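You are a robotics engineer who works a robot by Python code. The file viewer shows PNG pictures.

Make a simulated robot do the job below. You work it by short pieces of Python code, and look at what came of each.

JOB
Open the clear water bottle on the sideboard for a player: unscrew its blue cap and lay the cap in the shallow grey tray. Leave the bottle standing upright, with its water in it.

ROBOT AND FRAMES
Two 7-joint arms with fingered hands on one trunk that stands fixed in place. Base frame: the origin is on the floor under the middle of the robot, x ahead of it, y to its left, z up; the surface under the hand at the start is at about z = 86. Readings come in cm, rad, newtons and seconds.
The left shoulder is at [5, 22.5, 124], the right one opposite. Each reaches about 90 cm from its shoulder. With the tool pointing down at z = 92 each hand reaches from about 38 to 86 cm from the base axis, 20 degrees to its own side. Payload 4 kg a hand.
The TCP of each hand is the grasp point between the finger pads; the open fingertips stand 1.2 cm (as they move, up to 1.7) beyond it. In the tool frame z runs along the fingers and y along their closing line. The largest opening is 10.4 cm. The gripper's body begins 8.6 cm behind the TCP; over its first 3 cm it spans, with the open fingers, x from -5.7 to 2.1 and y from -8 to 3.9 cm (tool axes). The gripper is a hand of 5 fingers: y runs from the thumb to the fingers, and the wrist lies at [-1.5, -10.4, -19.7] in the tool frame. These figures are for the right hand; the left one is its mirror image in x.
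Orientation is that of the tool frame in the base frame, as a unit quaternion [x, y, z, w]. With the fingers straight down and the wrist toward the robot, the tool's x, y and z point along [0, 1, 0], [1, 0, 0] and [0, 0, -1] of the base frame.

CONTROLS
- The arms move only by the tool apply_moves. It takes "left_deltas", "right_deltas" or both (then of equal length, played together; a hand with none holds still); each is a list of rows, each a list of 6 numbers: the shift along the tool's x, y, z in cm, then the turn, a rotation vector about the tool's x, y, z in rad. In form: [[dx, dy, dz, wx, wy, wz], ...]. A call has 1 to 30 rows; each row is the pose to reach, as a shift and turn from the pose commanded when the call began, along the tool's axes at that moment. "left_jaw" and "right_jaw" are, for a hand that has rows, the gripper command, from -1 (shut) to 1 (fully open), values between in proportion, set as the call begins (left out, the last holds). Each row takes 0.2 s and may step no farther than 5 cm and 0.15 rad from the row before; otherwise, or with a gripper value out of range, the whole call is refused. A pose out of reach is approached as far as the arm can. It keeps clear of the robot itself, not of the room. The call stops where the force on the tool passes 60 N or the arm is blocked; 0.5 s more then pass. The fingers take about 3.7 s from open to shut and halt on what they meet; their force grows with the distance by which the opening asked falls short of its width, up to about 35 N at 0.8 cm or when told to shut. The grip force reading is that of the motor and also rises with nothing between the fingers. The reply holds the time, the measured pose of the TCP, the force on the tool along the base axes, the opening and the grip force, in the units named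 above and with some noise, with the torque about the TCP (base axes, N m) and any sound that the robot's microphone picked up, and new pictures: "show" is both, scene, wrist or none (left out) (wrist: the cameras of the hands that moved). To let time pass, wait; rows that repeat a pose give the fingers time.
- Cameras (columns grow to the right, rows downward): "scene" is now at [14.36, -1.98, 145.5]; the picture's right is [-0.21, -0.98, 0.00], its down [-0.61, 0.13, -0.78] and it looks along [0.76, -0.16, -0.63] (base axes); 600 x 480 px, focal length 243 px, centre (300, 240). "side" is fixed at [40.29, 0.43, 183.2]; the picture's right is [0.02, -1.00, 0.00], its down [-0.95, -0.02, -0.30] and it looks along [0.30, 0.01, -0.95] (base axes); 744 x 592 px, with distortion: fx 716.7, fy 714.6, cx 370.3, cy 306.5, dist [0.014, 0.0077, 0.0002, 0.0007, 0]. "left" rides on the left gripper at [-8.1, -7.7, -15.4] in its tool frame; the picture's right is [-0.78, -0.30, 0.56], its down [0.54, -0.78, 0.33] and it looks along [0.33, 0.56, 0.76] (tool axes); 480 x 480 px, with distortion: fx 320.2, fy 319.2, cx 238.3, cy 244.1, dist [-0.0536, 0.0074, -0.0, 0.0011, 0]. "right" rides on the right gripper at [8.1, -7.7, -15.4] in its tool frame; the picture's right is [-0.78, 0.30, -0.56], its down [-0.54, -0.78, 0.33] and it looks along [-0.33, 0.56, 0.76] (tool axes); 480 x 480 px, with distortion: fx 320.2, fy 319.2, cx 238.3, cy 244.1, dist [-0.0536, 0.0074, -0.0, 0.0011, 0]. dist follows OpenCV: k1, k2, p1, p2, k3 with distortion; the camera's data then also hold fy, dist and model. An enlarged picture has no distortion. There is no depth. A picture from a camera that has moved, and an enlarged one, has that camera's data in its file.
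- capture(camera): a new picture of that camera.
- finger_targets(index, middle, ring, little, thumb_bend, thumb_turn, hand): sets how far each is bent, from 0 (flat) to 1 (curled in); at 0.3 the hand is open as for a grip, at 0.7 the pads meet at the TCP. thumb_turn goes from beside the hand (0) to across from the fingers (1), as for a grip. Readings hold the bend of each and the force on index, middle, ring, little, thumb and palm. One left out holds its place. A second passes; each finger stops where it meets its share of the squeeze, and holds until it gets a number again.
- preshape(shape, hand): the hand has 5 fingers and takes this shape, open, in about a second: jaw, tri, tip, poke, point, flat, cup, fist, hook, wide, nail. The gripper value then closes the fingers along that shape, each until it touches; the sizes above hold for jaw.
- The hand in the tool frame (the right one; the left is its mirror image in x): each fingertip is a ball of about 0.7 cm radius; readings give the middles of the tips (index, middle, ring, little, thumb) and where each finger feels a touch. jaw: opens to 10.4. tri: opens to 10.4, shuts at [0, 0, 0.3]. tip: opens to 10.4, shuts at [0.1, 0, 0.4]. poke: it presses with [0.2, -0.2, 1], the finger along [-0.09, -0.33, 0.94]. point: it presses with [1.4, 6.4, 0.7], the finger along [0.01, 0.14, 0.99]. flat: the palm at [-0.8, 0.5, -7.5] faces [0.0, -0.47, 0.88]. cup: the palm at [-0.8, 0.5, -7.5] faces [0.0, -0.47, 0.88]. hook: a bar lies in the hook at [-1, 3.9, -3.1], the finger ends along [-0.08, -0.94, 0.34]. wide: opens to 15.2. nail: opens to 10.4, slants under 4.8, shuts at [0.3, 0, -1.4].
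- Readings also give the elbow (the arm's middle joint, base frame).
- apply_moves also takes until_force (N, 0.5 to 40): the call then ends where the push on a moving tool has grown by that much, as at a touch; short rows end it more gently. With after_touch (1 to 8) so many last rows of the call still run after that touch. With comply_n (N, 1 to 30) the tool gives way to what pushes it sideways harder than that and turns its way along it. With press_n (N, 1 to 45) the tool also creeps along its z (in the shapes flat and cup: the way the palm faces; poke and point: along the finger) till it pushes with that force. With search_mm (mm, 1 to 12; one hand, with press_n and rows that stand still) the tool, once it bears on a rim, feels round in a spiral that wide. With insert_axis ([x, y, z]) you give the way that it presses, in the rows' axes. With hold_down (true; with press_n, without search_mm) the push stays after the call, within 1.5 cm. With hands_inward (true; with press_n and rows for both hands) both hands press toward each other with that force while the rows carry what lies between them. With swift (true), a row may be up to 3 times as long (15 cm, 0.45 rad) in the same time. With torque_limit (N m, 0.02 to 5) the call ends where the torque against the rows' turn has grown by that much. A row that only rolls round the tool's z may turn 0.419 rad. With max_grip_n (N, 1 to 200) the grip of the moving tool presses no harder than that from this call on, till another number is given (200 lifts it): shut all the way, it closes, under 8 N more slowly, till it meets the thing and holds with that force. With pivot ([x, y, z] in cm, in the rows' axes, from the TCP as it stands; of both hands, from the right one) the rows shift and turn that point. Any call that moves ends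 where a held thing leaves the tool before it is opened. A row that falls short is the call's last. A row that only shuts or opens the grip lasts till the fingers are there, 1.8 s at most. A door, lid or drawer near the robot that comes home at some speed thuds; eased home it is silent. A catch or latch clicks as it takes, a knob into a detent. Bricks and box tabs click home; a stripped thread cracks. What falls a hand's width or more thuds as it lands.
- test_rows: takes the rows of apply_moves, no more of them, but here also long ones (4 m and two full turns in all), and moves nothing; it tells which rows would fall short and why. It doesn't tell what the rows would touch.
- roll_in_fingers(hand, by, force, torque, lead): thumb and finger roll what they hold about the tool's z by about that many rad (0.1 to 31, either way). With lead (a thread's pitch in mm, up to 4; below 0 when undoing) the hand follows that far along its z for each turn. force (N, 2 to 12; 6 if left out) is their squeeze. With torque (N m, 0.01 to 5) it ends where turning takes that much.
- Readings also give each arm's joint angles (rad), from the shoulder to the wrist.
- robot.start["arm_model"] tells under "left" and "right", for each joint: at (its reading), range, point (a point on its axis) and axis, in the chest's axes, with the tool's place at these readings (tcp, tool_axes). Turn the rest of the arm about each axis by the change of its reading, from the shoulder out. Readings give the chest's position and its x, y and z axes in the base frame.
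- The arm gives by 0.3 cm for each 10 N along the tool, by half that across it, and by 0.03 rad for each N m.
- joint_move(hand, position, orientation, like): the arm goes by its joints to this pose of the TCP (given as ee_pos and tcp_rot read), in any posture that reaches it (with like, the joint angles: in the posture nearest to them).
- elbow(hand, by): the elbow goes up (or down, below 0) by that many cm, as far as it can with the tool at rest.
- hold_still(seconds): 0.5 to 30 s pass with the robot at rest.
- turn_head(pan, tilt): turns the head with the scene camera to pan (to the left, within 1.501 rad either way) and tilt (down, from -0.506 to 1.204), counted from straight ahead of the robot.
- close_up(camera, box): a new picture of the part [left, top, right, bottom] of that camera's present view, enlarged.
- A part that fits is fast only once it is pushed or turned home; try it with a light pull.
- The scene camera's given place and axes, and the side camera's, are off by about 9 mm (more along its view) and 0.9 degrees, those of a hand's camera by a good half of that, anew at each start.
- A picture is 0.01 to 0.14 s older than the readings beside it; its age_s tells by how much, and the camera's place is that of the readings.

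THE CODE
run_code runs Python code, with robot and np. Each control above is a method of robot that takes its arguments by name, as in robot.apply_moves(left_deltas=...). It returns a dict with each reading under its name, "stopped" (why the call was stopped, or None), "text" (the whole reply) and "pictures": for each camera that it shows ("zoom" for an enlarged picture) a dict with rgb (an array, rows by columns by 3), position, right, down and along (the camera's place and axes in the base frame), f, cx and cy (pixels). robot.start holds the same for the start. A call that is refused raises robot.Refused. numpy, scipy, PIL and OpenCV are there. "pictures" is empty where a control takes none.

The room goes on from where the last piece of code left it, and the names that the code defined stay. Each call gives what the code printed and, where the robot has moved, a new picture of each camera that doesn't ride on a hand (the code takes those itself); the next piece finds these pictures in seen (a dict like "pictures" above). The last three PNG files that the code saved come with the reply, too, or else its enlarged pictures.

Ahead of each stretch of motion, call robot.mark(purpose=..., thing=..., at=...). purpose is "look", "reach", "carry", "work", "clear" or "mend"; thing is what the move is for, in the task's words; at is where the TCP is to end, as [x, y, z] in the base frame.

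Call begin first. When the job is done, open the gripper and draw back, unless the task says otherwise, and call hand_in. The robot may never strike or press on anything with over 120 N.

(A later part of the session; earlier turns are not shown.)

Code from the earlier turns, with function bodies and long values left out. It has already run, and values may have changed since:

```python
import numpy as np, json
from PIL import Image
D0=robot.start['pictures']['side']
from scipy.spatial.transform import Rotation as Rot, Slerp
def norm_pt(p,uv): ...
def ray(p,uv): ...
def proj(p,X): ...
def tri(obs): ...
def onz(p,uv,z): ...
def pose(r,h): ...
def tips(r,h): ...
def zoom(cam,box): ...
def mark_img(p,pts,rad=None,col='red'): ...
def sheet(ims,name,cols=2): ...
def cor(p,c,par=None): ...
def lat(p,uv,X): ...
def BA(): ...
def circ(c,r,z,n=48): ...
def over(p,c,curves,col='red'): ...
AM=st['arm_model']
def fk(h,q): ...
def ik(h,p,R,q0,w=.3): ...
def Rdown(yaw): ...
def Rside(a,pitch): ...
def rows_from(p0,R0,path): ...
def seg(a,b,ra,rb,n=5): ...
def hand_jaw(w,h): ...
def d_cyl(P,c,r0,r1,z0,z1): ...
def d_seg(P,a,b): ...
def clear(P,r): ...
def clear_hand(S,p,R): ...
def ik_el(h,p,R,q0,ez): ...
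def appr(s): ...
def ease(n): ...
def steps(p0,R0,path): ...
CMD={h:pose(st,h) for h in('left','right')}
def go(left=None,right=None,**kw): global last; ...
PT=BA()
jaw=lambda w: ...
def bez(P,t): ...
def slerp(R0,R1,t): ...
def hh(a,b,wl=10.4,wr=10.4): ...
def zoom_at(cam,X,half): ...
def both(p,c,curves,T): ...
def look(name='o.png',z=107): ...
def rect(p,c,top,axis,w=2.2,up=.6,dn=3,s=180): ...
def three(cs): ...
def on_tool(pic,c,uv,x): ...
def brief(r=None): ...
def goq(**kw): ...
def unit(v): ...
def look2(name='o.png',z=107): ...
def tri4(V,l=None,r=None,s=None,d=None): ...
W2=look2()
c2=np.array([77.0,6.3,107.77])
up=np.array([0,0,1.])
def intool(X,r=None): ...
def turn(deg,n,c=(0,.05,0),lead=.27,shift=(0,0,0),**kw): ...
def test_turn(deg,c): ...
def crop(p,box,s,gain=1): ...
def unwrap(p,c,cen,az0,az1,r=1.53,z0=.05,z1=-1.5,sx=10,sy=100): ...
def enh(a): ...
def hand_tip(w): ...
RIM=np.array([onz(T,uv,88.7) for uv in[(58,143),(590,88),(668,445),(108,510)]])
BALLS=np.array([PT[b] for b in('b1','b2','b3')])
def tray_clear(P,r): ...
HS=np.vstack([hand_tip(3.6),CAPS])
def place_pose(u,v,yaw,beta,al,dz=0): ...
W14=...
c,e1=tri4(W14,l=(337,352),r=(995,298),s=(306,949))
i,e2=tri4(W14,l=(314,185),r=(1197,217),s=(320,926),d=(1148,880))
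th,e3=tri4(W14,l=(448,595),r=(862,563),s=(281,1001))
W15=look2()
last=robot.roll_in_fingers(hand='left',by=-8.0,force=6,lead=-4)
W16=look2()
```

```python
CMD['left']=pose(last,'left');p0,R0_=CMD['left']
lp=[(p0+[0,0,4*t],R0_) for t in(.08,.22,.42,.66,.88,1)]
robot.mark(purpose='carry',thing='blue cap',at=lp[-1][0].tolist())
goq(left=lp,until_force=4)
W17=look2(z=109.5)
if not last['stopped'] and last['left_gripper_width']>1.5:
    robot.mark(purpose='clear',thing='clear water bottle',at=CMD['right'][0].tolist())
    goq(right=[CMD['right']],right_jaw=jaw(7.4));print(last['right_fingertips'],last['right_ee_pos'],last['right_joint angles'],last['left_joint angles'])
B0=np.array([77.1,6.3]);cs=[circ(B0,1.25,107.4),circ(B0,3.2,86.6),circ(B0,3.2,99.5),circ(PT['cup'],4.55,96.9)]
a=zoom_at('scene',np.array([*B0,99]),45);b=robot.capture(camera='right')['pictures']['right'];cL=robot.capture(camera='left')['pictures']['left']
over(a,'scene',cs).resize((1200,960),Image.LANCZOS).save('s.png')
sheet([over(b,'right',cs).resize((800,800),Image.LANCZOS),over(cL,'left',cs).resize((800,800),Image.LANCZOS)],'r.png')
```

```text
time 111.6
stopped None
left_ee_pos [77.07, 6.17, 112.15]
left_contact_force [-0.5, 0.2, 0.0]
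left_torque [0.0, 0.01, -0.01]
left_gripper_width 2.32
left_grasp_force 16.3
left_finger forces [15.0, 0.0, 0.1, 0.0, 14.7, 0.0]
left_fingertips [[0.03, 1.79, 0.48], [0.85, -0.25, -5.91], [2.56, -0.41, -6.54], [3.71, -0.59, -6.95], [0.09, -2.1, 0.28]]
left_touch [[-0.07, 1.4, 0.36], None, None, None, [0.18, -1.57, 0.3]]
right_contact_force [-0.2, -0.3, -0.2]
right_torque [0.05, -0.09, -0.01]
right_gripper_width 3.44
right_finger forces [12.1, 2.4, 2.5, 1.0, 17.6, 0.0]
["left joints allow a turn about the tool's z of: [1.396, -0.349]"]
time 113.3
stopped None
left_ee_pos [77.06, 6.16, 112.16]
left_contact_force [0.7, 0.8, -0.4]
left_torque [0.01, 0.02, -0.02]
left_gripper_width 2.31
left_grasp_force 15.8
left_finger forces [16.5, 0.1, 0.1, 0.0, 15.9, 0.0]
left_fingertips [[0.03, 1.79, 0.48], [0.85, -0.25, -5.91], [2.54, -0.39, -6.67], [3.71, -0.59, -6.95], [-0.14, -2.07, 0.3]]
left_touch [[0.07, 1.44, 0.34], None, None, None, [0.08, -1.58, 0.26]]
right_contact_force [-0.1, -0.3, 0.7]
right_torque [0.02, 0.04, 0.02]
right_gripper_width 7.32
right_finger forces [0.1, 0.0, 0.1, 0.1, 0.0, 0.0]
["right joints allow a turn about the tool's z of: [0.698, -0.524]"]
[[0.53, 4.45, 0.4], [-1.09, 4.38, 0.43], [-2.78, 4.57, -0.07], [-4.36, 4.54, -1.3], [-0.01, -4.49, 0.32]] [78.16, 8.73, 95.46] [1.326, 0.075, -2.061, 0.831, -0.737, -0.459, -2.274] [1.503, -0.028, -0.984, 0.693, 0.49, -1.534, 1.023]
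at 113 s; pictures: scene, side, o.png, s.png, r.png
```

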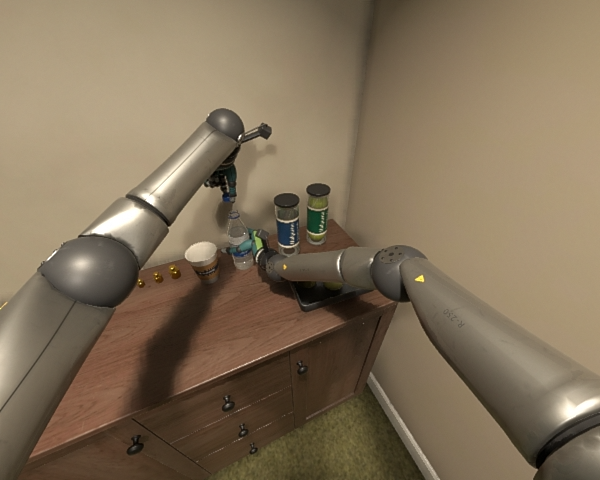

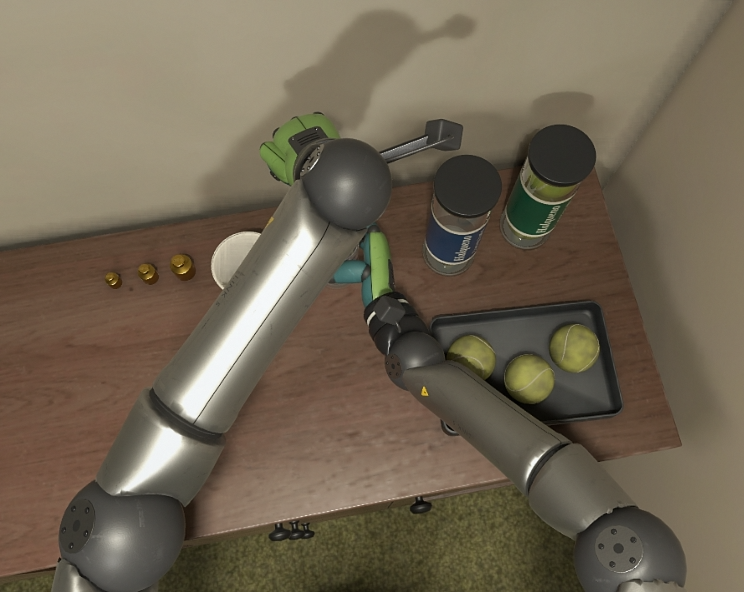

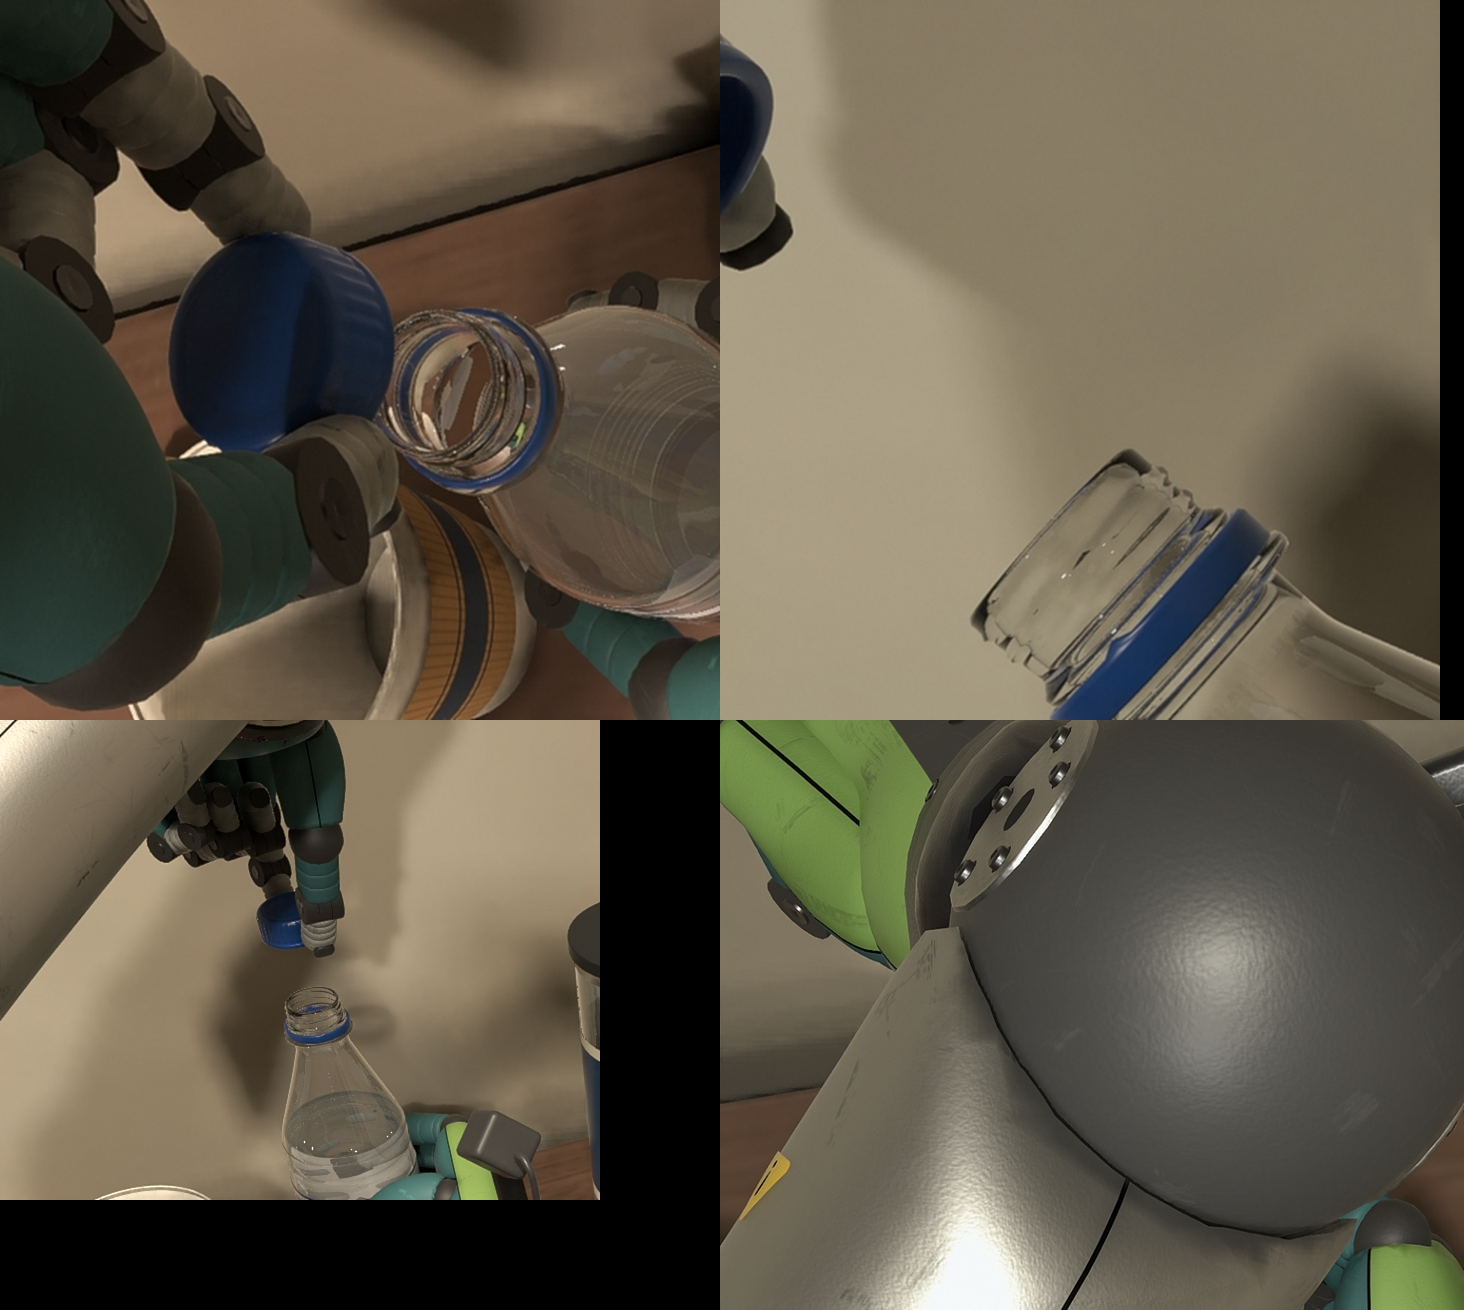

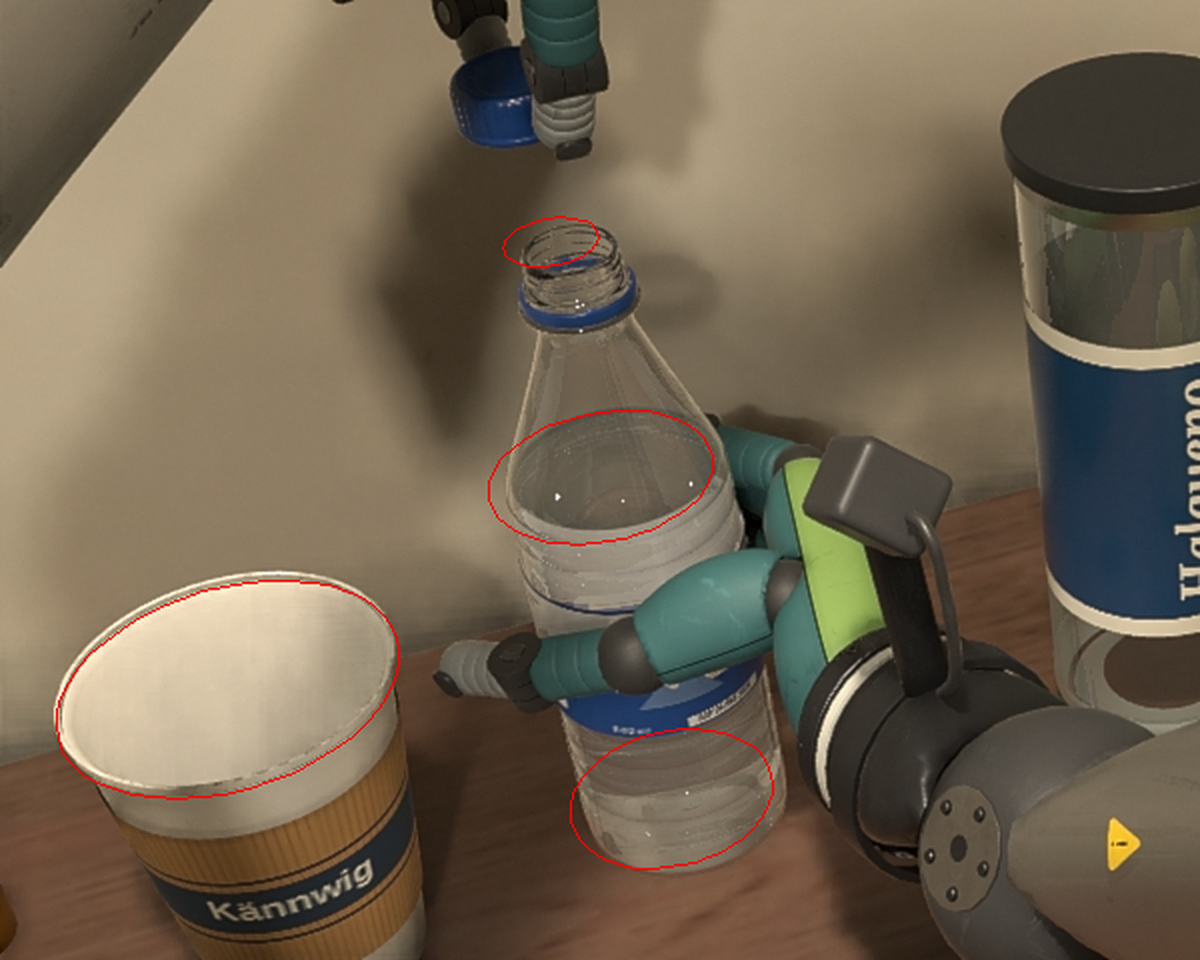

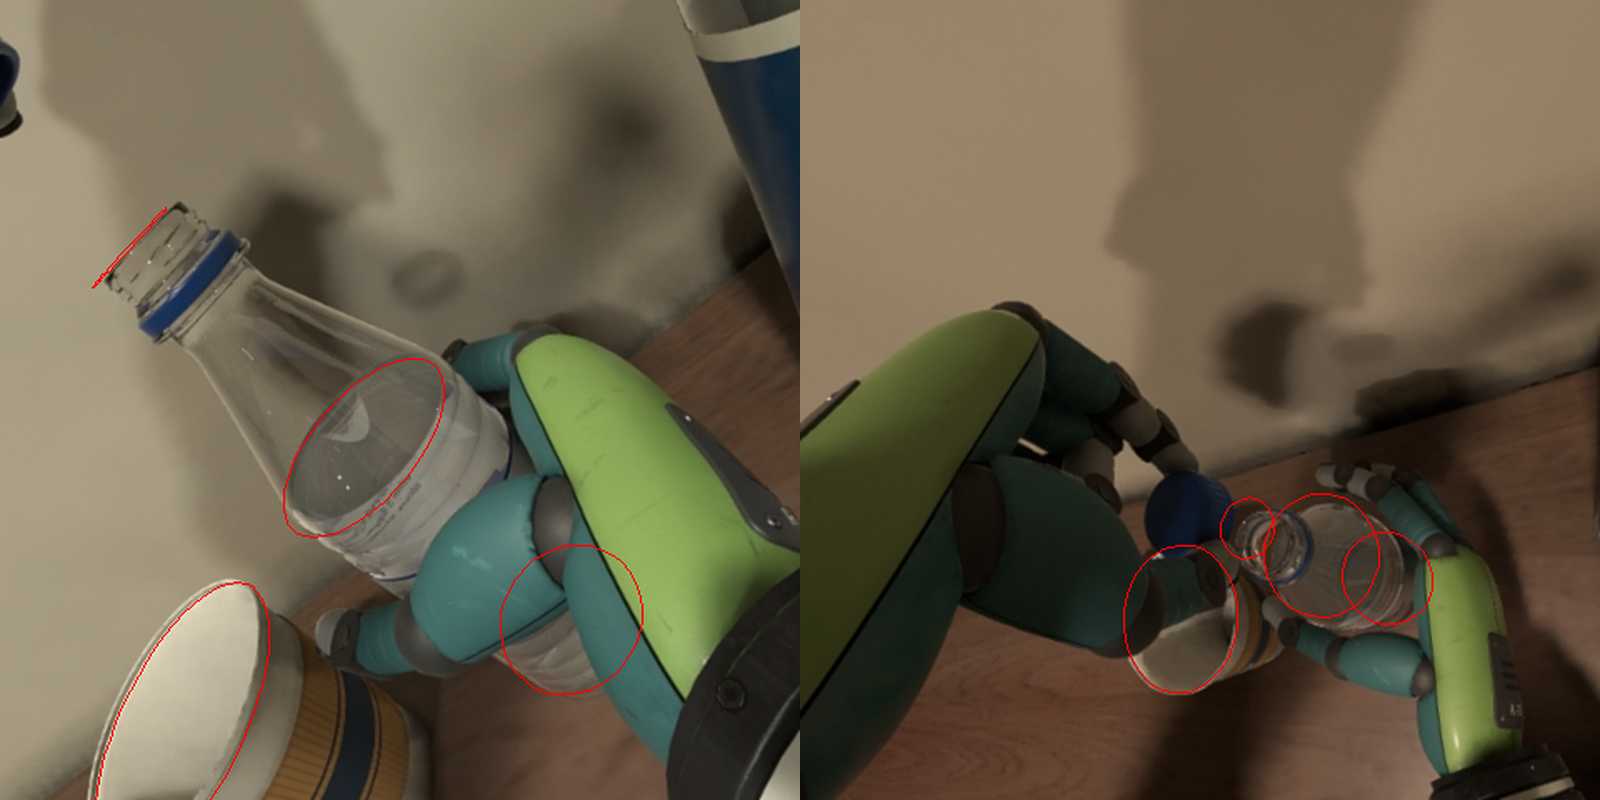

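```python
m,e=tri([(cor(a,'scene'),(571/2,250/2)),(cor(b,'right'),(143*.6,241*.6)),(cor(cL,'left'),((1262-800)*.6,541*.6))]);print(m,e)
B0=m[:2].copy()
print('right wall',onz(cor(D0,'side'),(577,470),8),onz(cor(D0,'side'),(608,590),8))
pR,RR=pose(last,'right');errR=pR-CMD['right'][0]
bt=RR.inv().apply(np.array([*B0,96])-pR);print('bottle in right tool',bt)
p0,R0_=CMD['right']
def back(s):
    k=max(0,s-2.5)
    return p0+R0_.apply([.012*k*k,(bt[1]+.05)*min(1,s/1.5)-.03*k-.04*k*k,-s]),Rside(66-min(8,s*.75),12)
rp=[back(s) for s in(.5,1.4,2.5,3.7,5,6.5,8.2,10,12)]
pa=rp[-1][0];d=unit(pa-rp[-2][0]);PE=np.array([69,-25,119.])
w=np.array([.8,1,1.1,1.2,1.2,1.2,1.2,1.1,1,.9,.7,.5,.25]);ts=np.cumsum(w)/w.sum()
rp+=[(bez([pa,pa+d*11,[62,-14,116],PE],t),Rside(58-18*t,12)*Rot.from_rotvec(-np.array([0,.6,.8])*.5*t)) for t in ts]
print(steps(p0,R0_,rp));q=np.array(last['right_joint angles'])
for k,(p,R) in enumerate(rp):
    q,e=ik('right',p,R,q,.1)
    print(k,p,clear_hand(hand_jaw(min(9.4,7.4+.56*(k+1)),'right'),p+errR,R),hh(CMD['left'],(p,R),3,9.4),q,fk('right',q)[2][3].round(0))
print(robot.test_rows(right_deltas=rows_from(p0,R0_,rp))['text'])
```

```text
[ 76.63   5.69 107.3 ] [0.11, 0.04, 0.08]
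right wall [ 56.77 -49.15   8.  ] [ 30.26 -54.46   8.  ]
bottle in right tool [-0.17 -0.13 -3.44]
(np.float64(3.59), 0.054)
0 [77.85  8.11 95.5 ] {'cup': 0.9, 'bottle': -0.1, 'tube': 4.4, 'balls': 3.3, 'table': 4.6, 'wall': 4.8, 'tray': 5.0} 9.6 [ 1.34  0.1  -2.07  0.87 -0.71 -0.47 -2.29] [ 39. -24. 115.]
1 [77.45  7.32 95.69] {'cup': 1.4, 'bottle': 0.3, 'tube': 3.9, 'balls': 3.3, 'table': 4.8, 'wall': 5.2, 'tray': 5.0} 10.3 [ 1.35  0.13 -2.08  0.93 -0.67 -0.5  -2.33] [ 39. -25. 115.]
2 [77.    6.34 95.91] {'cup': 2.2, 'bottle': 0.8, 'tube': 3.3, 'balls': 3.2, 'table': 5.0, 'wall': 5.6, 'tray': 4.9} 11.1 [ 1.37  0.16 -2.09  0.99 -0.63 -0.53 -2.36] [ 39. -26. 116.]
3 [76.44  5.31 96.18] {'cup': 3.1, 'bottle': 1.2, 'tube': 2.9, 'balls': 3.2, 'table': 5.3, 'wall': 6.3, 'tray': 4.7} 12.1 [ 1.39  0.19 -2.1   1.05 -0.59 -0.57 -2.4 ] [ 39. -28. 117.]
4 [75.72  4.25 96.51] {'cup': 4.1, 'bottle': 1.3, 'tube': 2.1, 'balls': 3.3, 'table': 5.6, 'wall': 7.3, 'tray': 4.6} 12.9 [ 1.4   0.23 -2.11  1.12 -0.55 -0.61 -2.43] [ 39. -29. 117.]
5 [74.73  3.11 96.93] {'cup': 5.3, 'bottle': 1.4, 'tube': 1.3, 'balls': 3.5, 'table': 6.1, 'wall': 8.6, 'tray': 4.8} 13.2 [ 1.43  0.27 -2.12  1.21 -0.51 -0.66 -2.47] [ 39. -30. 118.]
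6 [73.43  1.92 97.48] {'cup': 6.7, 'bottle': 1.9, 'tube': 0.9, 'balls': 3.0, 'table': 6.6, 'wall': 10.2, 'tray': 5.1} 13.3 [ 1.45  0.31 -2.13  1.31 -0.46 -0.72 -2.51] [ 38. -32. 119.]
7 [71.82  0.78 98.13] {'cup': 8.3, 'bottle': 2.9, 'tube': 1.4, 'balls': 3.0, 'table': 7.3, 'wall': 12.0, 'tray': 5.4} 12.9 [ 1.48  0.36 -2.15  1.41 -0.43 -0.79 -2.55] [ 38. -33. 120.]
8 [69.76 -0.36 98.95] {'cup': 10.3, 'bottle': 4.2, 'tube': 2.6, 'balls': 3.1, 'table': 8.1, 'wall': 14.3, 'tray': 6.0} 12.7 [ 1.5   0.42 -2.16  1.53 -0.41 -0.85 -2.58] [ 38. -35. 121.]
9 [68.09 -1.39 99.78] {'cup': 12.0, 'bottle': 5.8, 'tube': 3.7, 'balls': 3.7, 'table': 9.1, 'wall': 16.2, 'tray': 6.8} 12.7 [ 1.54  0.45 -2.18  1.62 -0.38 -0.91 -2.64] [ 37. -36. 122.]
10 [ 66.38  -2.82 101.13] {'cup': 14.3, 'bottle': 8.1, 'tube': 4.9, 'balls': 4.7, 'table': 10.7, 'wall': 18.3, 'tray': 8.0} 13.0 [ 1.59  0.5  -2.2   1.73 -0.34 -0.97 -2.7 ] [ 36. -38. 123.]
11 [ 64.96  -4.55 102.94] {'cup': 16.8, 'bottle': 10.9, 'tube': 5.6, 'balls': 6.6, 'table': 12.8, 'wall': 20.1, 'tray': 10.1} 13.7 [ 1.65  0.55 -2.23  1.83 -0.3  -1.02 -2.77] [ 36. -40. 125.]
12 [ 63.93  -6.62 105.18] {'cup': 19.5, 'bottle': 13.9, 'tube': 6.2, 'balls': 8.9, 'table': 15.3, 'wall': 21.6, 'tray': 12.9} 14.9 [ 1.72  0.61 -2.26  1.92 -0.26 -1.05 -2.84] [ 34. -41. 127.]
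13 [ 63.41  -8.88 107.6 ] {'cup': 22.3, 'bottle': 16.6, 'tube': 6.8, 'balls': 11.4, 'table': 18.0, 'wall': 22.7, 'tray': 15.7} 16.3 [ 1.81  0.67 -2.28  1.99 -0.21 -1.05 -2.9 ] [ 33. -43. 129.]
14 [ 63.38 -11.32 110.08] {'cup': 25.1, 'bottle': 19.1, 'tube': 8.0, 'balls': 14.5, 'table': 20.8, 'wall': 23.3, 'tray': 18.6} 16.4 [ 1.9   0.72 -2.31  2.03 -0.16 -1.03 -2.97] [ 31. -45. 131.]
15 [ 63.82 -13.93 112.5 ] {'cup': 28.0, 'bottle': 20.6, 'tube': 9.7, 'balls': 17.3, 'table': 23.5, 'wall': 23.5, 'tray': 21.3} 15.7 [ 2.02  0.75 -2.38  2.05 -0.11 -0.99 -3.  ] [ 29. -45. 134.]
16 [ 64.6  -16.47 114.56] {'cup': 30.6, 'bottle': 22.2, 'tube': 11.8, 'balls': 19.1, 'table': 25.9, 'wall': 23.4, 'tray': 23.5} 15.8 [ 2.14  0.76 -2.48  2.04 -0.07 -0.94 -3.  ] [ 28. -46. 137.]
17 [ 65.61 -18.89 116.23] {'cup': 33.0, 'bottle': 23.8, 'tube': 13.8, 'balls': 20.6, 'table': 27.6, 'wall': 23.0, 'tray': 25.4} 16.5 [ 2.24  0.75 -2.56  2.02 -0.05 -0.88 -3.  ] [ 27. -46. 139.]
18 [ 66.74 -21.16 117.51] {'cup': 35.2, 'bottle': 25.4, 'tube': 15.1, 'balls': 22.0, 'table': 28.7, 'wall': 22.4, 'tray': 26.8} 17.1 [ 2.25  0.79 -2.57  1.97 -0.09 -0.83 -3.  ] [ 26. -47. 139.]
19 [ 67.77 -22.99 118.33] {'cup': 36.8, 'bottle': 26.7, 'tube': 15.3, 'balls': 22.6, 'table': 29.4, 'wall': 21.8, 'tray': 27.5} 17.4 [ 2.25  0.82 -2.57  1.92 -0.13 -0.79 -3.  ] [ 25. -47. 138.]
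20 [ 68.58 -24.32 118.8 ] {'cup': 38.0, 'bottle': 27.6, 'tube': 15.6, 'balls': 23.1, 'table': 29.8, 'wall': 21.3, 'tray': 27.7} 17.9 [ 2.24  0.83 -2.57  1.88 -0.15 -0.75 -3.  ] [ 25. -48. 138.]
21 [ 69. -25. 119.] {'cup': 38.6, 'bottle': 28.1, 'tube': 15.7, 'balls': 23.3, 'table': 30.0, 'wall': 21.1, 'tray': 27.8} 18.2 [ 2.24  0.84 -2.57  1.86 -0.17 -0.73 -3.  ] [ 25. -48. 138.]
right hand would fall short: row 19, 20, 21, 22 (row 19: joint 3, 7 at its end (1 is at the shoulder); short by 1.9 cm and 0.035 rad; another posture of the arm reaches the last pose)
right fingertips at the last pose, as now bent (base frame): [[72.1, -26.9, 120.9], [72.0, -27.9, 119.6], [71.6, -29.2, 118.4], [70.5, -30.9, 118.0], [65.9, -21.8, 117.2]]
at 113 s; pictures: scene, side
```

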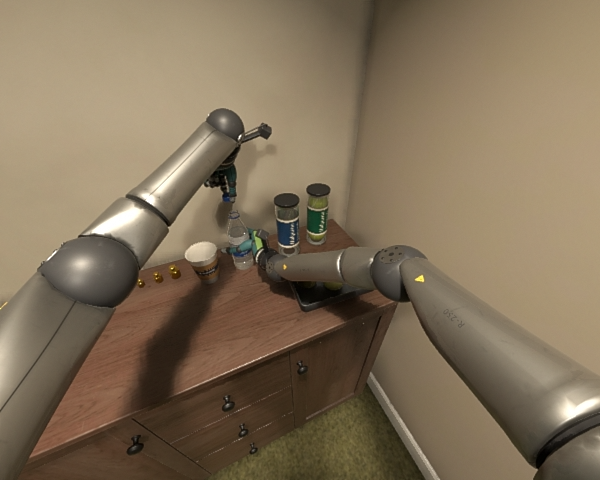

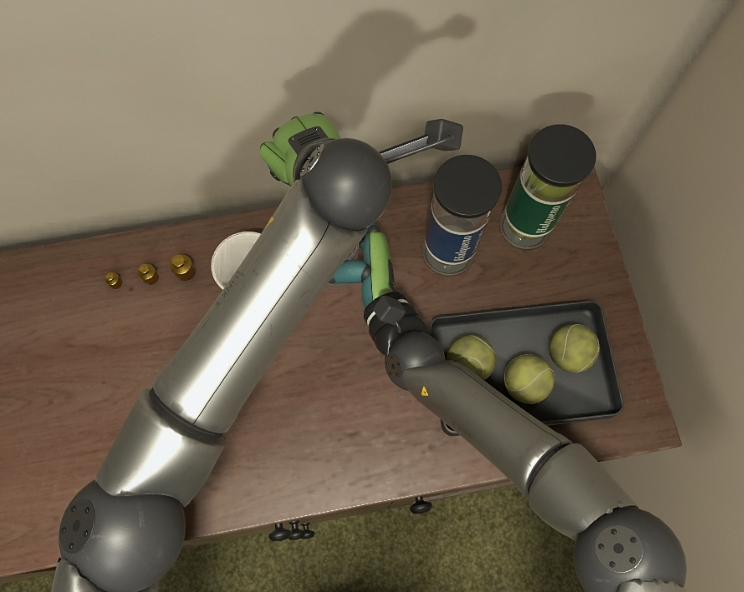

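```python
def back(s):
    k=max(0,s-2.5)
    return p0+R0_.apply([.012*k*k,(bt[1]+.05)*min(1,s/1.5)-.05*k-.05*k*k,-s]),Rside(66-min(9,s*1.1),12)
rp=[back(s) for s in(.4,1.2,2.3,3.5,4.8,6.3,8,9.8,11.6)]
q=np.array(last['right_joint angles']);Q=[]
for p,R in rp:q,e=ik('right',p,R,q,.1);Q.append(q)
qa=Q[-1];dq=Q[-1]-Q[-2];qe=np.array([2.0,.64,-2.1,1.5,-.35,-.75,-2.5])
w=np.array([.9,1,1.1,1.2,1.2,1.2,1.1,1,.8,.55,.25]);ts=np.cumsum(w)/w.sum()
pf,Rf=fk('right',qa)[:2];dp=rp[-1][0]-pf
for t in ts:
    q=bez([qa,qa+dq*3,qe-[.1,0.02,0,0,0,0,0],qe],t);Q.append(q);p,R=fk('right',q)[:2];rp.append((p+dp,R))
print(steps(p0,R0_,rp))
for k,((p,R),q) in enumerate(zip(rp,Q)):
    print(k,p,clear_hand(hand_jaw(min(9,7.4+.56*(k+1)),'right'),p+errR,R),hh(CMD['left'],(p,R),3,9),fk('right',q)[2][3].round(0))
print(robot.test_rows(right_deltas=rows_from(p0,R0_,rp))['text'])
PP,RP=place_pose(5.6,3.0,-88,-16,-6);print(PP,tray_clear(PP+RP.apply(HS[:,:3]),HS[:,3]))
pl,Rl0=CMD['left'];PHv=PP-RP.apply([0,0,8.])
lp=[(bez([pl,pl+[-10,-2,2],PHv+[0,3,9],PHv],t),slerp(Rl0,RP,t)) for t in ease(20)]
print(steps(pl,Rl0,lp));q=np.array(last['left_joint angles'])
for p,R in lp[1::2]+[(PP,RP)]:
    q,e=ik('left',p,R,q,.1);print(p,q,round(e,2),clear_hand(HS,p,R),hh((p,R),rp[-1],3,9))
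print(robot.test_rows(left_deltas=rows_from(pl,Rl0,[(pl,Rl0)]*10+lp[1::2]+[(PP,RP)]),right_deltas=rows_from(p0,R0_,rp[1::2]+[rp[-1]]*11))['text'])
```

```text
(np.float64(6.55), 0.077)
0 [77.9   8.19 95.48] {'cup': 0.8, 'bottle': -0.1, 'tube': 4.5, 'balls': 3.4, 'table': 4.6, 'wall': 4.7, 'tray': 5.0} 9.6 [ 39. -24. 115.]
1 [77.54  7.5  95.64] {'cup': 1.2, 'bottle': 0.3, 'tube': 4.0, 'balls': 3.4, 'table': 4.8, 'wall': 5.1, 'tray': 5.1} 10.2 [ 39. -25. 115.]
2 [77.08  6.52 95.87] {'cup': 2.0, 'bottle': 0.7, 'tube': 3.5, 'balls': 3.4, 'table': 5.0, 'wall': 5.6, 'tray': 5.0} 11.0 [ 39. -26. 116.]
3 [76.52  5.49 96.13] {'cup': 2.9, 'bottle': 1.0, 'tube': 3.1, 'balls': 3.5, 'table': 5.3, 'wall': 6.4, 'tray': 4.8} 11.9 [ 39. -27. 117.]
4 [75.75  4.45 96.46] {'cup': 3.9, 'bottle': 1.0, 'tube': 2.4, 'balls': 3.7, 'table': 5.6, 'wall': 7.4, 'tray': 4.7} 12.8 [ 39. -28. 117.]
5 [74.67  3.35 96.87] {'cup': 5.0, 'bottle': 1.1, 'tube': 1.7, 'balls': 3.8, 'table': 6.0, 'wall': 8.8, 'tray': 4.8} 13.2 [ 39. -30. 118.]
6 [73.21  2.22 97.41] {'cup': 6.3, 'bottle': 1.6, 'tube': 1.6, 'balls': 3.5, 'table': 6.5, 'wall': 10.6, 'tray': 5.0} 13.2 [ 39. -31. 119.]
7 [71.39  1.17 98.06] {'cup': 8.0, 'bottle': 2.5, 'tube': 2.3, 'balls': 3.3, 'table': 7.2, 'wall': 12.6, 'tray': 5.3} 12.8 [ 38. -33. 120.]
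8 [69.27  0.27 98.78] {'cup': 9.9, 'bottle': 3.8, 'tube': 3.5, 'balls': 3.4, 'table': 7.9, 'wall': 14.9, 'tray': 5.8} 12.6 [ 38. -35. 121.]
9 [68.16 -0.6  99.88] {'cup': 11.4, 'bottle': 5.1, 'tube': 4.1, 'balls': 3.8, 'table': 9.0, 'wall': 16.2, 'tray': 6.7} 12.2 [ 37. -36. 121.]
10 [ 68.16  -1.86 102.07] {'cup': 13.0, 'bottle': 6.7, 'tube': 3.7, 'balls': 5.3, 'table': 11.2, 'wall': 16.5, 'tray': 8.8} 11.4 [ 37. -37. 123.]
11 [ 69.26  -3.49 105.46] {'cup': 15.2, 'bottle': 8.9, 'tube': 2.2, 'balls': 8.1, 'table': 14.7, 'wall': 15.8, 'tray': 12.3} 10.7 [ 36. -38. 124.]
12 [ 71.23  -5.52 110.13] {'cup': 18.7, 'bottle': 9.6, 'tube': -0.3, 'balls': 12.0, 'table': 18.9, 'wall': 14.5, 'tray': 16.4} 8.9 [ 36. -39. 126.]
13 [ 73.43  -7.73 115.57] {'cup': 23.5, 'bottle': 11.7, 'tube': 3.4, 'balls': 16.5, 'table': 22.8, 'wall': 12.9, 'tray': 20.1} 6.7 [ 35. -40. 128.]
14 [ 75.36 -10.   121.4 ] {'cup': 29.1, 'bottle': 16.4, 'tube': 9.3, 'balls': 20.6, 'table': 27.0, 'wall': 11.6, 'tray': 24.3} 4.3 [ 34. -41. 131.]
15 [ 76.62 -11.97 126.67] {'cup': 34.4, 'bottle': 21.3, 'tube': 14.7, 'balls': 24.1, 'table': 30.9, 'wall': 10.8, 'tray': 28.2} 0.7 [ 33. -41. 132.]
16 [ 77.23 -13.5  130.97] {'cup': 38.7, 'bottle': 25.6, 'tube': 18.5, 'balls': 27.1, 'table': 34.1, 'wall': 10.5, 'tray': 31.4} 1.7 [ 33. -42. 134.]
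17 [ 77.38 -14.41 133.83] {'cup': 41.6, 'bottle': 28.4, 'tube': 20.9, 'balls': 29.2, 'table': 36.2, 'wall': 10.5, 'tray': 33.5} 3.9 [ 32. -42. 134.]
18 [ 77.33 -14.83 135.38] {'cup': 43.0, 'bottle': 29.9, 'tube': 22.1, 'balls': 30.3, 'table': 37.3, 'wall': 10.6, 'tray': 34.7} 5.2 [ 32. -42. 135.]
19 [ 77.26 -14.96 135.95] {'cup': 43.6, 'bottle': 30.4, 'tube': 22.6, 'balls': 30.8, 'table': 37.7, 'wall': 10.7, 'tray': 35.1} 5.6 [ 32. -42. 135.]
every row is in reach
right fingertips at the last pose, as now bent (base frame): [[80.1, -17.5, 137.6], [80.5, -17.5, 136.0], [80.8, -17.9, 134.3], [80.4, -19.0, 132.6], [74.1, -11.4, 135.1]]
[ 56.82 -14.35  87.85] (np.float64(0.8409953472027896), np.float64(0.2822726807967748))
(np.float64(2.61), 0.128)
[ 75.87   6.   112.25] [ 1.46  0.04 -0.98  0.85  0.51 -1.56  1.  ] 0.0 {'cup': 15.0, 'bottle': 3.3, 'tube': 11.8, 'balls': 26.0, 'table': 24.9, 'wall': 7.4, 'tray': 25.6} 6.0
[ 73.17   4.97 112.3 ] [ 1.4   0.13 -0.99  1.1   0.54 -1.58  0.93] 0.0 {'cup': 15.3, 'bottle': 3.6, 'tube': 11.7, 'balls': 24.7, 'table': 24.9, 'wall': 10.4, 'tray': 25.0} 8.0
[ 69.28   2.75 111.59] [ 1.34  0.21 -1.    1.35  0.6  -1.55  0.82] 0.0 {'cup': 16.0, 'bottle': 4.9, 'tube': 10.9, 'balls': 22.4, 'table': 24.1, 'wall': 15.0, 'tray': 23.3} 8.8
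[ 65.52  -0.1  110.08] [ 1.28  0.26 -1.02  1.52  0.66 -1.48  0.7 ] 0.0 {'cup': 17.3, 'bottle': 8.9, 'tube': 10.1, 'balls': 19.0, 'table': 22.5, 'wall': 19.5, 'tray': 21.1} 9.0
[ 62.05  -3.28 107.91] [ 1.23  0.28 -1.06  1.63  0.71 -1.38  0.56] 0.0 {'cup': 19.6, 'bottle': 12.0, 'tube': 11.1, 'balls': 15.5, 'table': 20.3, 'wall': 23.3, 'tray': 18.3} 11.4
[ 59.05  -6.51 105.22] [ 1.18  0.28 -1.1   1.68  0.76 -1.27  0.39] 0.0 {'cup': 22.4, 'bottle': 15.5, 'tube': 13.2, 'balls': 12.2, 'table': 17.6, 'wall': 26.8, 'tray': 15.2} 13.4
[ 56.69  -9.5  102.16] [ 1.15  0.27 -1.15  1.68  0.85 -1.14  0.17] 0.0 {'cup': 24.7, 'bottle': 19.5, 'tube': 14.6, 'balls': 9.4, 'table': 14.6, 'wall': 29.9, 'tray': 12.0} 14.2
[ 55.15 -11.96  98.87] [ 1.12  0.25 -1.2   1.62  0.97 -1.03 -0.12] 0.0 {'cup': 26.2, 'bottle': 21.4, 'tube': 16.4, 'balls': 7.2, 'table': 11.3, 'wall': 32.3, 'tray': 8.6} 15.5
[ 54.65 -13.21  96.51] [ 1.1   0.23 -1.23  1.55  1.1  -0.97 -0.37] 0.0 {'cup': 25.5, 'bottle': 22.0, 'tube': 17.5, 'balls': 5.8, 'table': 9.0, 'wall': 33.5, 'tray': 6.3} 16.1
[ 54.6  -13.59  95.5 ] [ 1.1   0.21 -1.23  1.51  1.16 -0.96 -0.49] 0.0 {'cup': 24.9, 'bottle': 21.6, 'tube': 17.8, 'balls': 5.2, 'table': 8.0, 'wall': 33.6, 'tray': 5.3} 16.3
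[ 56.82 -14.35  87.85] [ 1.02  0.15 -1.27  1.3   1.17 -0.83 -0.66] 0.0 {'cup': 20.4, 'bottle': 18.2, 'tube': 15.9, 'balls': 0.8, 'table': 0.3, 'wall': 31.6, 'tray': 0.6} 20.4
every row is in reach
left fingertips at the last pose, as now bent (base frame): [[57.0, -16.2, 87.7], [56.1, -13.6, 93.7], [57.4, -13.3, 94.8], [58.5, -13.1, 95.5], [56.9, -12.3, 87.4]]
right fingertips at the last pose, as now bent (base frame): [[80.1, -17.5, 137.6], [80.5, -17.5, 136.0], [80.8, -17.9, 134.3], [80.4, -19.0, 132.6], [74.1, -11.4, 135.1]]
at 113 s; pictures: scene, side
```

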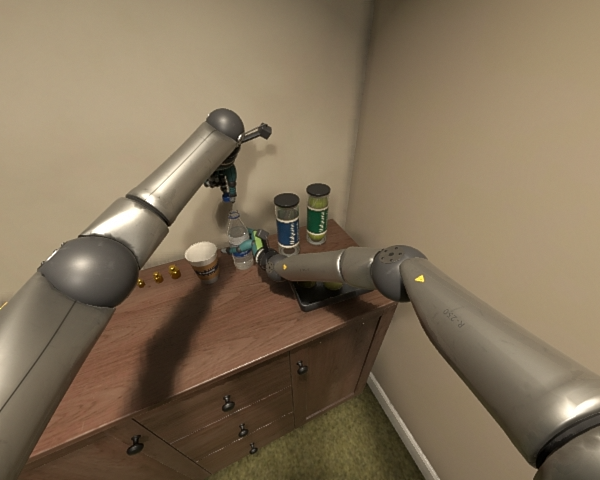

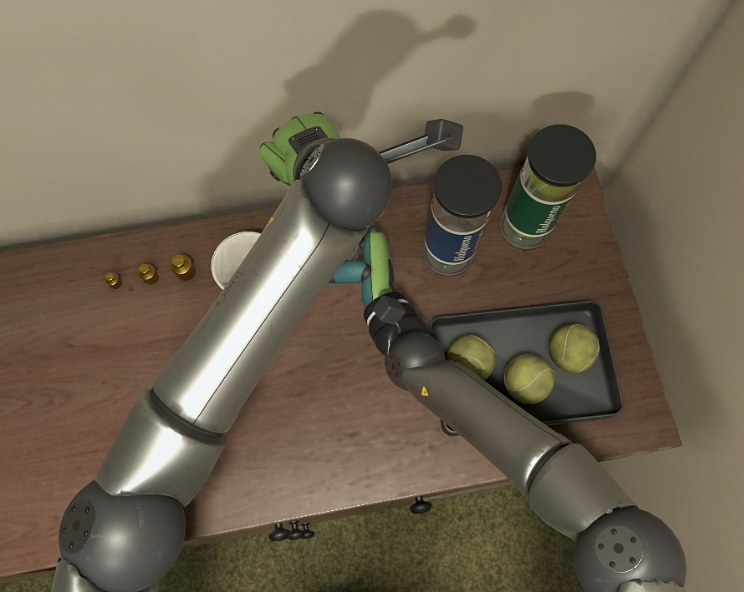

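```python
rp0=[back(s) for s in(.4,1.2,2.3,3.5,4.8,6.3,8,9.8,11.6)]
pa,Ra=rp0[-1];d=unit(pa-rp0[-2][0])
w=np.array([1,1.1,1.2,1.2,1.2,1.2,1.2,1.1,1,.9,.7,.5,.25]);ts=np.cumsum(w)/w.sum()
rg=np.array(AM['right']['range']);cands=[]
for PE in([69,-25,119],[68,-28,122]):
  for a_,pit,roll in[(20,12,0),(20,12,.5),(20,12,-.5),(30,25,0),(30,25,.5),(15,30,0),(15,30,.5),(5,20,.3),(30,12,.7)]:
    RE=Rside(a_,pit)*Rot.from_rotvec(np.array([0,.6,.8])*roll)
    pth=[(bez([pa,pa+d*11,[61,-15,117],PE],t),slerp(Ra,RE,t)) for t in ts];q=qa.copy();ey=[];mg=[];j6=[]
    for p,R in pth[1::2]+[pth[-1]]:
        q,e=ik('right',p,R,q,.1);ey.append(fk('right',q)[2][3][1]);mg.append(np.minimum(q-rg[:,0],rg[:,1]-q).min());j6.append(q[5])
    cands.append(pth)
    print(len(cands)-1,PE,a_,pit,roll,'elbow y %.1f margin %.2f j6 %.2f'%(min(ey),min(mg),max(j6)),q,'tube',min(clear_hand(hand_jaw(9,'right'),p,R)['tube'] for p,R in pth),'hh',min(hh(x,pth[-1],3,9) for x in lp[::2]))
```

```text
0 [69, -25, 119] 20 12 0 elbow y -47.4 margin 0.01 j6 -1.10 [ 1.92  0.84 -2.09  1.93  0.22 -1.28 -2.99] tube 5.1 hh 7.7
1 [69, -25, 119] 20 12 0.5 elbow y -47.8 margin 0.37 j6 -1.11 [ 1.73  0.86 -1.89  1.92  0.15 -1.32 -2.58] tube 5.2 hh 6.7
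2 [69, -25, 119] 20 12 -0.5 elbow y -41.7 margin 0.00 j6 -1.09 [ 2.24  0.59 -2.57  1.92  0.29 -1.23 -3.  ] tube 5.1 hh 7.6
3 [69, -25, 119] 30 25 0 elbow y -46.1 margin 0.00 j6 -0.87 [ 2.34  0.7  -2.56  1.9   0.49 -0.87 -3.  ] tube 5.1 hh 11.6
4 [69, -25, 119] 30 25 0.5 elbow y -49.2 margin 0.15 j6 -1.06 [ 1.93  0.92 -2.01  1.92  0.43 -1.06 -2.85] tube 5.1 hh 10.6
5 [69, -25, 119] 15 30 0 elbow y -42.9 margin 0.00 j6 -1.09 [ 2.36  0.5  -2.56  1.84  0.82 -1.09 -3.  ] tube 5.2 hh 6.2
6 [69, -25, 119] 15 30 0.5 elbow y -45.8 margin 0.14 j6 -1.12 [ 1.86  0.78 -1.88  1.86  0.56 -1.43 -2.86] tube 5.2 hh 5.1
7 [69, -25, 119] 5 20 0.3 elbow y -43.8 margin 0.16 j6 -1.16 [ 1.79  0.7  -1.87  1.83  0.41 -1.62 -2.84] tube 5.2 hh 1.9
8 [69, -25, 119] 30 12 0.7 elbow y -49.8 margin 0.41 j6 -1.07 [ 1.71  0.95 -1.88  1.93  0.09 -1.09 -2.42] tube 5.1 hh 9.9
9 [68, -28, 122] 20 12 0 elbow y -49.0 margin 0.00 j6 -1.10 [ 2.08  0.9  -2.2   1.97  0.28 -1.2  -3.  ] tube 5.1 hh 11.1
10 [68, -28, 122] 20 12 0.5 elbow y -49.9 margin 0.36 j6 -1.11 [ 1.8   0.95 -1.89  1.97  0.2  -1.27 -2.64] tube 5.2 hh 9.8
11 [68, -28, 122] 20 12 -0.5 elbow y -43.7 margin 0.00 j6 -1.09 [ 2.29  0.68 -2.57  1.96  0.24 -1.22 -3.  ] tube 5.1 hh 11.7
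12 [68, -28, 122] 30 25 0 elbow y -46.8 margin 0.00 j6 -0.88 [ 2.39  0.79 -2.57  1.93  0.44 -0.88 -3.  ] tube 5.1 hh 15.2
13 [68, -28, 122] 30 25 0.5 elbow y -51.1 margin 0.05 j6 -1.02 [ 2.01  1.01 -2.02  1.94  0.51 -1.02 -2.95] tube 5.1 hh 14.2
14 [68, -28, 122] 15 30 0 elbow y -43.6 margin 0.00 j6 -1.09 [ 2.42  0.59 -2.57  1.9   0.77 -1.11 -3.  ] tube 5.2 hh 10.2
15 [68, -28, 122] 15 30 0.5 elbow y -47.9 margin 0.07 j6 -1.12 [ 1.93  0.87 -1.88  1.9   0.61 -1.41 -2.94] tube 5.2 hh 8.9
16 [68, -28, 122] 5 20 0.3 elbow y -46.1 margin 0.10 j6 -1.16 [ 1.86  0.79 -1.87  1.88  0.45 -1.59 -2.9 ] tube 5.2 hh 5.3
17 [68, -28, 122] 30 12 0.7 elbow y -51.7 margin 0.41 j6 -1.03 [ 1.79  1.04 -1.89  1.97  0.16 -1.03 -2.49] tube 5.1 hh 13.0
at 113 s; pictures: none, as the robot has not moved
```

```python
w=np.array([.9,1,1.1,1.2,1.2,1.2,1.2,1.1,1,.9,.8,.7,.5,.25]);ts=np.cumsum(w)/w.sum()
cands=[]
for PE in([78,-24,120],[80,-23,121]):
  for a_,pit,roll in[(25,12,.2),(20,12,.1),(30,12,.1)]:
    RE=Rside(a_,pit)*Rot.from_rotvec(np.array([0,.6,.8])*roll)
    pth=[(bez([pa,pa+d*8,[64,-10,120],PE],t),slerp(Ra,RE,t)) for t in ts];q=qa.copy();ey=[];mg=[]
    for p,R in pth[1::2]+[pth[-1]]:
        q,e=ik('right',p,R,q,.1);ey.append(fk('right',q)[2][3][1]);mg.append(np.minimum(q-rg[:,0],rg[:,1]-q).min())
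    cands.append(pth)
    cl=[clear_hand(hand_jaw(9,'right'),p,R) for p,R in pth]
    print(len(cands)-1,PE,a_,pit,roll,'elbow y %.1f margin %.2f'%(min(ey),min(mg)),{k:min(c[k] for c in cl) for k in cl[0]},'hh',min(hh(x,pth[-1],3,9) for x in lp[::2]),min(hh(CMD['left'],x,3,9) for x in pth),steps(p0,R0_,rp0+pth))
```

```text
0 [78, -24, 120] 25 12 0.2 elbow y -44.3 margin 0.14 {'cup': 11.3, 'bottle': 5.3, 'tube': 4.5, 'balls': 3.4, 'table': 8.5, 'wall': 14.1, 'tray': 6.1} hh 9.2 9.1 (np.float64(3.71), 0.057)
1 [78, -24, 120] 20 12 0.1 elbow y -43.1 margin 0.05 {'cup': 11.2, 'bottle': 5.4, 'tube': 4.5, 'balls': 3.5, 'table': 8.5, 'wall': 14.5, 'tray': 6.1} hh 7.6 9.2 (np.float64(3.71), 0.062)
2 [78, -24, 120] 30 12 0.1 elbow y -44.9 margin 0.08 {'cup': 11.3, 'bottle': 5.3, 'tube': 4.5, 'balls': 3.5, 'table': 8.5, 'wall': 13.6, 'tray': 6.1} hh 11.1 9.5 (np.float64(3.71), 0.046)
3 [80, -23, 121] 25 12 0.2 elbow y -43.3 margin 0.12 {'cup': 11.3, 'bottle': 5.3, 'tube': 4.5, 'balls': 3.4, 'table': 8.5, 'wall': 11.9, 'tray': 6.1} hh 8.3 8.0 (np.float64(3.77), 0.057)
4 [80, -23, 121] 20 12 0.1 elbow y -42.3 margin 0.03 {'cup': 11.2, 'bottle': 5.4, 'tube': 4.5, 'balls': 3.5, 'table': 8.5, 'wall': 12.3, 'tray': 6.1} hh 6.5 8.2 (np.float64(3.77), 0.062)
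5 [80, -23, 121] 30 12 0.1 elbow y -44.0 margin 0.06 {'cup': 11.3, 'bottle': 5.3, 'tube': 4.5, 'balls': 3.5, 'table': 8.5, 'wall': 11.4, 'tray': 6.1} hh 10.3 8.5 (np.float64(3.77), 0.046)
at 113 s; pictures: none, as the robot has not moved
```

```python
rp=rp0+cands[0]
t=robot.test_rows(right_deltas=rows_from(p0,R0_,rp))['text'];print(t)
if t.startswith('every'):
    robot.mark(purpose='clear',thing='clear water bottle',at=rp[-1][0].tolist())
    goq(right=rp,right_jaw=jaw(9.1));print(last['right_elbow'],last['right_ee_pos'])
    t=robot.test_rows(left_deltas=rows_from(pl,Rl0,lp+[(PP,RP)]))['text'];print(t)
    if t.startswith('every') and not last['stopped'] and last['left_gripper_width']>1.8:
        robot.mark(purpose='carry',thing='blue cap',at=PP.tolist())
        goq(left=lp)
        rimc=np.vstack([RIM,RIM[:1]]);tgt=PP+RP.apply([0,.1,.35])
        def balls_over(p,c):
            q=cor(p,c);q['rgb']=np.array(over(p,c,[rimc,circ(tgt,1.55,86.4)]));return mark_img(q,BALLS,3.3,'lime')
        X1=robot.capture(camera='left')['pictures']['left'];X2=zoom_at('scene',tgt+[3,0,3],50);X3=zoom_at('side',tgt+[3,-3,3],90)
        balls_over(X1,'left').resize((960,960),Image.LANCZOS).save('l.png')
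        sheet([balls_over(X2,'scene'),balls_over(X3,'side')],'s.png')
```

```text
every row is in reach
right fingertips at the last pose, as now bent (base frame): [[79.9, -27.7, 120.0], [79.7, -27.5, 118.3], [79.1, -27.6, 116.6], [77.7, -28.1, 115.3], [76.3, -19.6, 120.7]]
time 118.3
stopped None
left_ee_pos [77.07, 6.16, 112.16]
left_contact_force [-0.1, -0.1, -0.6]
left_torque [-0.01, 0.0, 0.01]
left_gripper_width 2.31
left_grasp_force 16.2
left_finger forces [16.6, 0.1, 0.0, 0.0, 16.0, 0.0]
left_fingertips [[0.04, 1.92, 0.42], [0.85, -0.25, -5.91], [2.54, -0.39, -6.67], [3.71, -0.59, -6.95], [0.1, -2.01, 0.32]]
left_touch [[0.11, 1.54, 0.4], None, None, None, [0.19, -1.63, 0.34]]
right_contact_force [0.1, 0.2, 0.4]
right_torque [-0.03, 0.02, -0.03]
right_gripper_width 9.06
right_finger forces [0.1, 0.0, 0.0, 0.1, 0.0, 0.0]
["right joints allow a turn about the tool's z of: [6.283, -1.396]"]
[32.02, -44.08, 129.28] [77.9, -23.69, 120.0]
every row is in reach
left fingertips at the last pose, as now bent (base frame): [[57.0, -16.3, 87.7], [56.1, -13.6, 93.7], [57.4, -13.3, 94.8], [58.5, -13.1, 95.5], [57.0, -12.4, 87.4]]
time 122.6
stopped None
left_ee_pos [54.72, -13.71, 95.7]
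left_contact_force [-0.8, -0.6, 0.2]
left_torque [0.01, 0.02, -0.01]
left_gripper_width 2.34
left_grasp_force 15.1
left_finger forces [16.3, 0.0, 0.0, 0.0, 15.8, 0.0]
left_fingertips [[0.04, 1.92, 0.42], [0.85, -0.25, -5.91], [2.54, -0.39, -6.67], [3.71, -0.59, -6.95], [-0.01, -1.96, 0.32]]
left_touch [[0.1, 1.49, 0.41], None, None, None, [0.13, -1.56, 0.3]]
right_contact_force [-0.6, 0.1, -1.2]
right_torque [-0.01, 0.02, 0.04]
right_gripper_width 9.06
right_finger forces [0.0, 0.0, 0.0, 0.1, 0.1, 0.0]
["left joints allow a turn about the tool's z of: [1.745, -2.094]"]
at 123 s; pictures: scene, side, l.png, s.png
```

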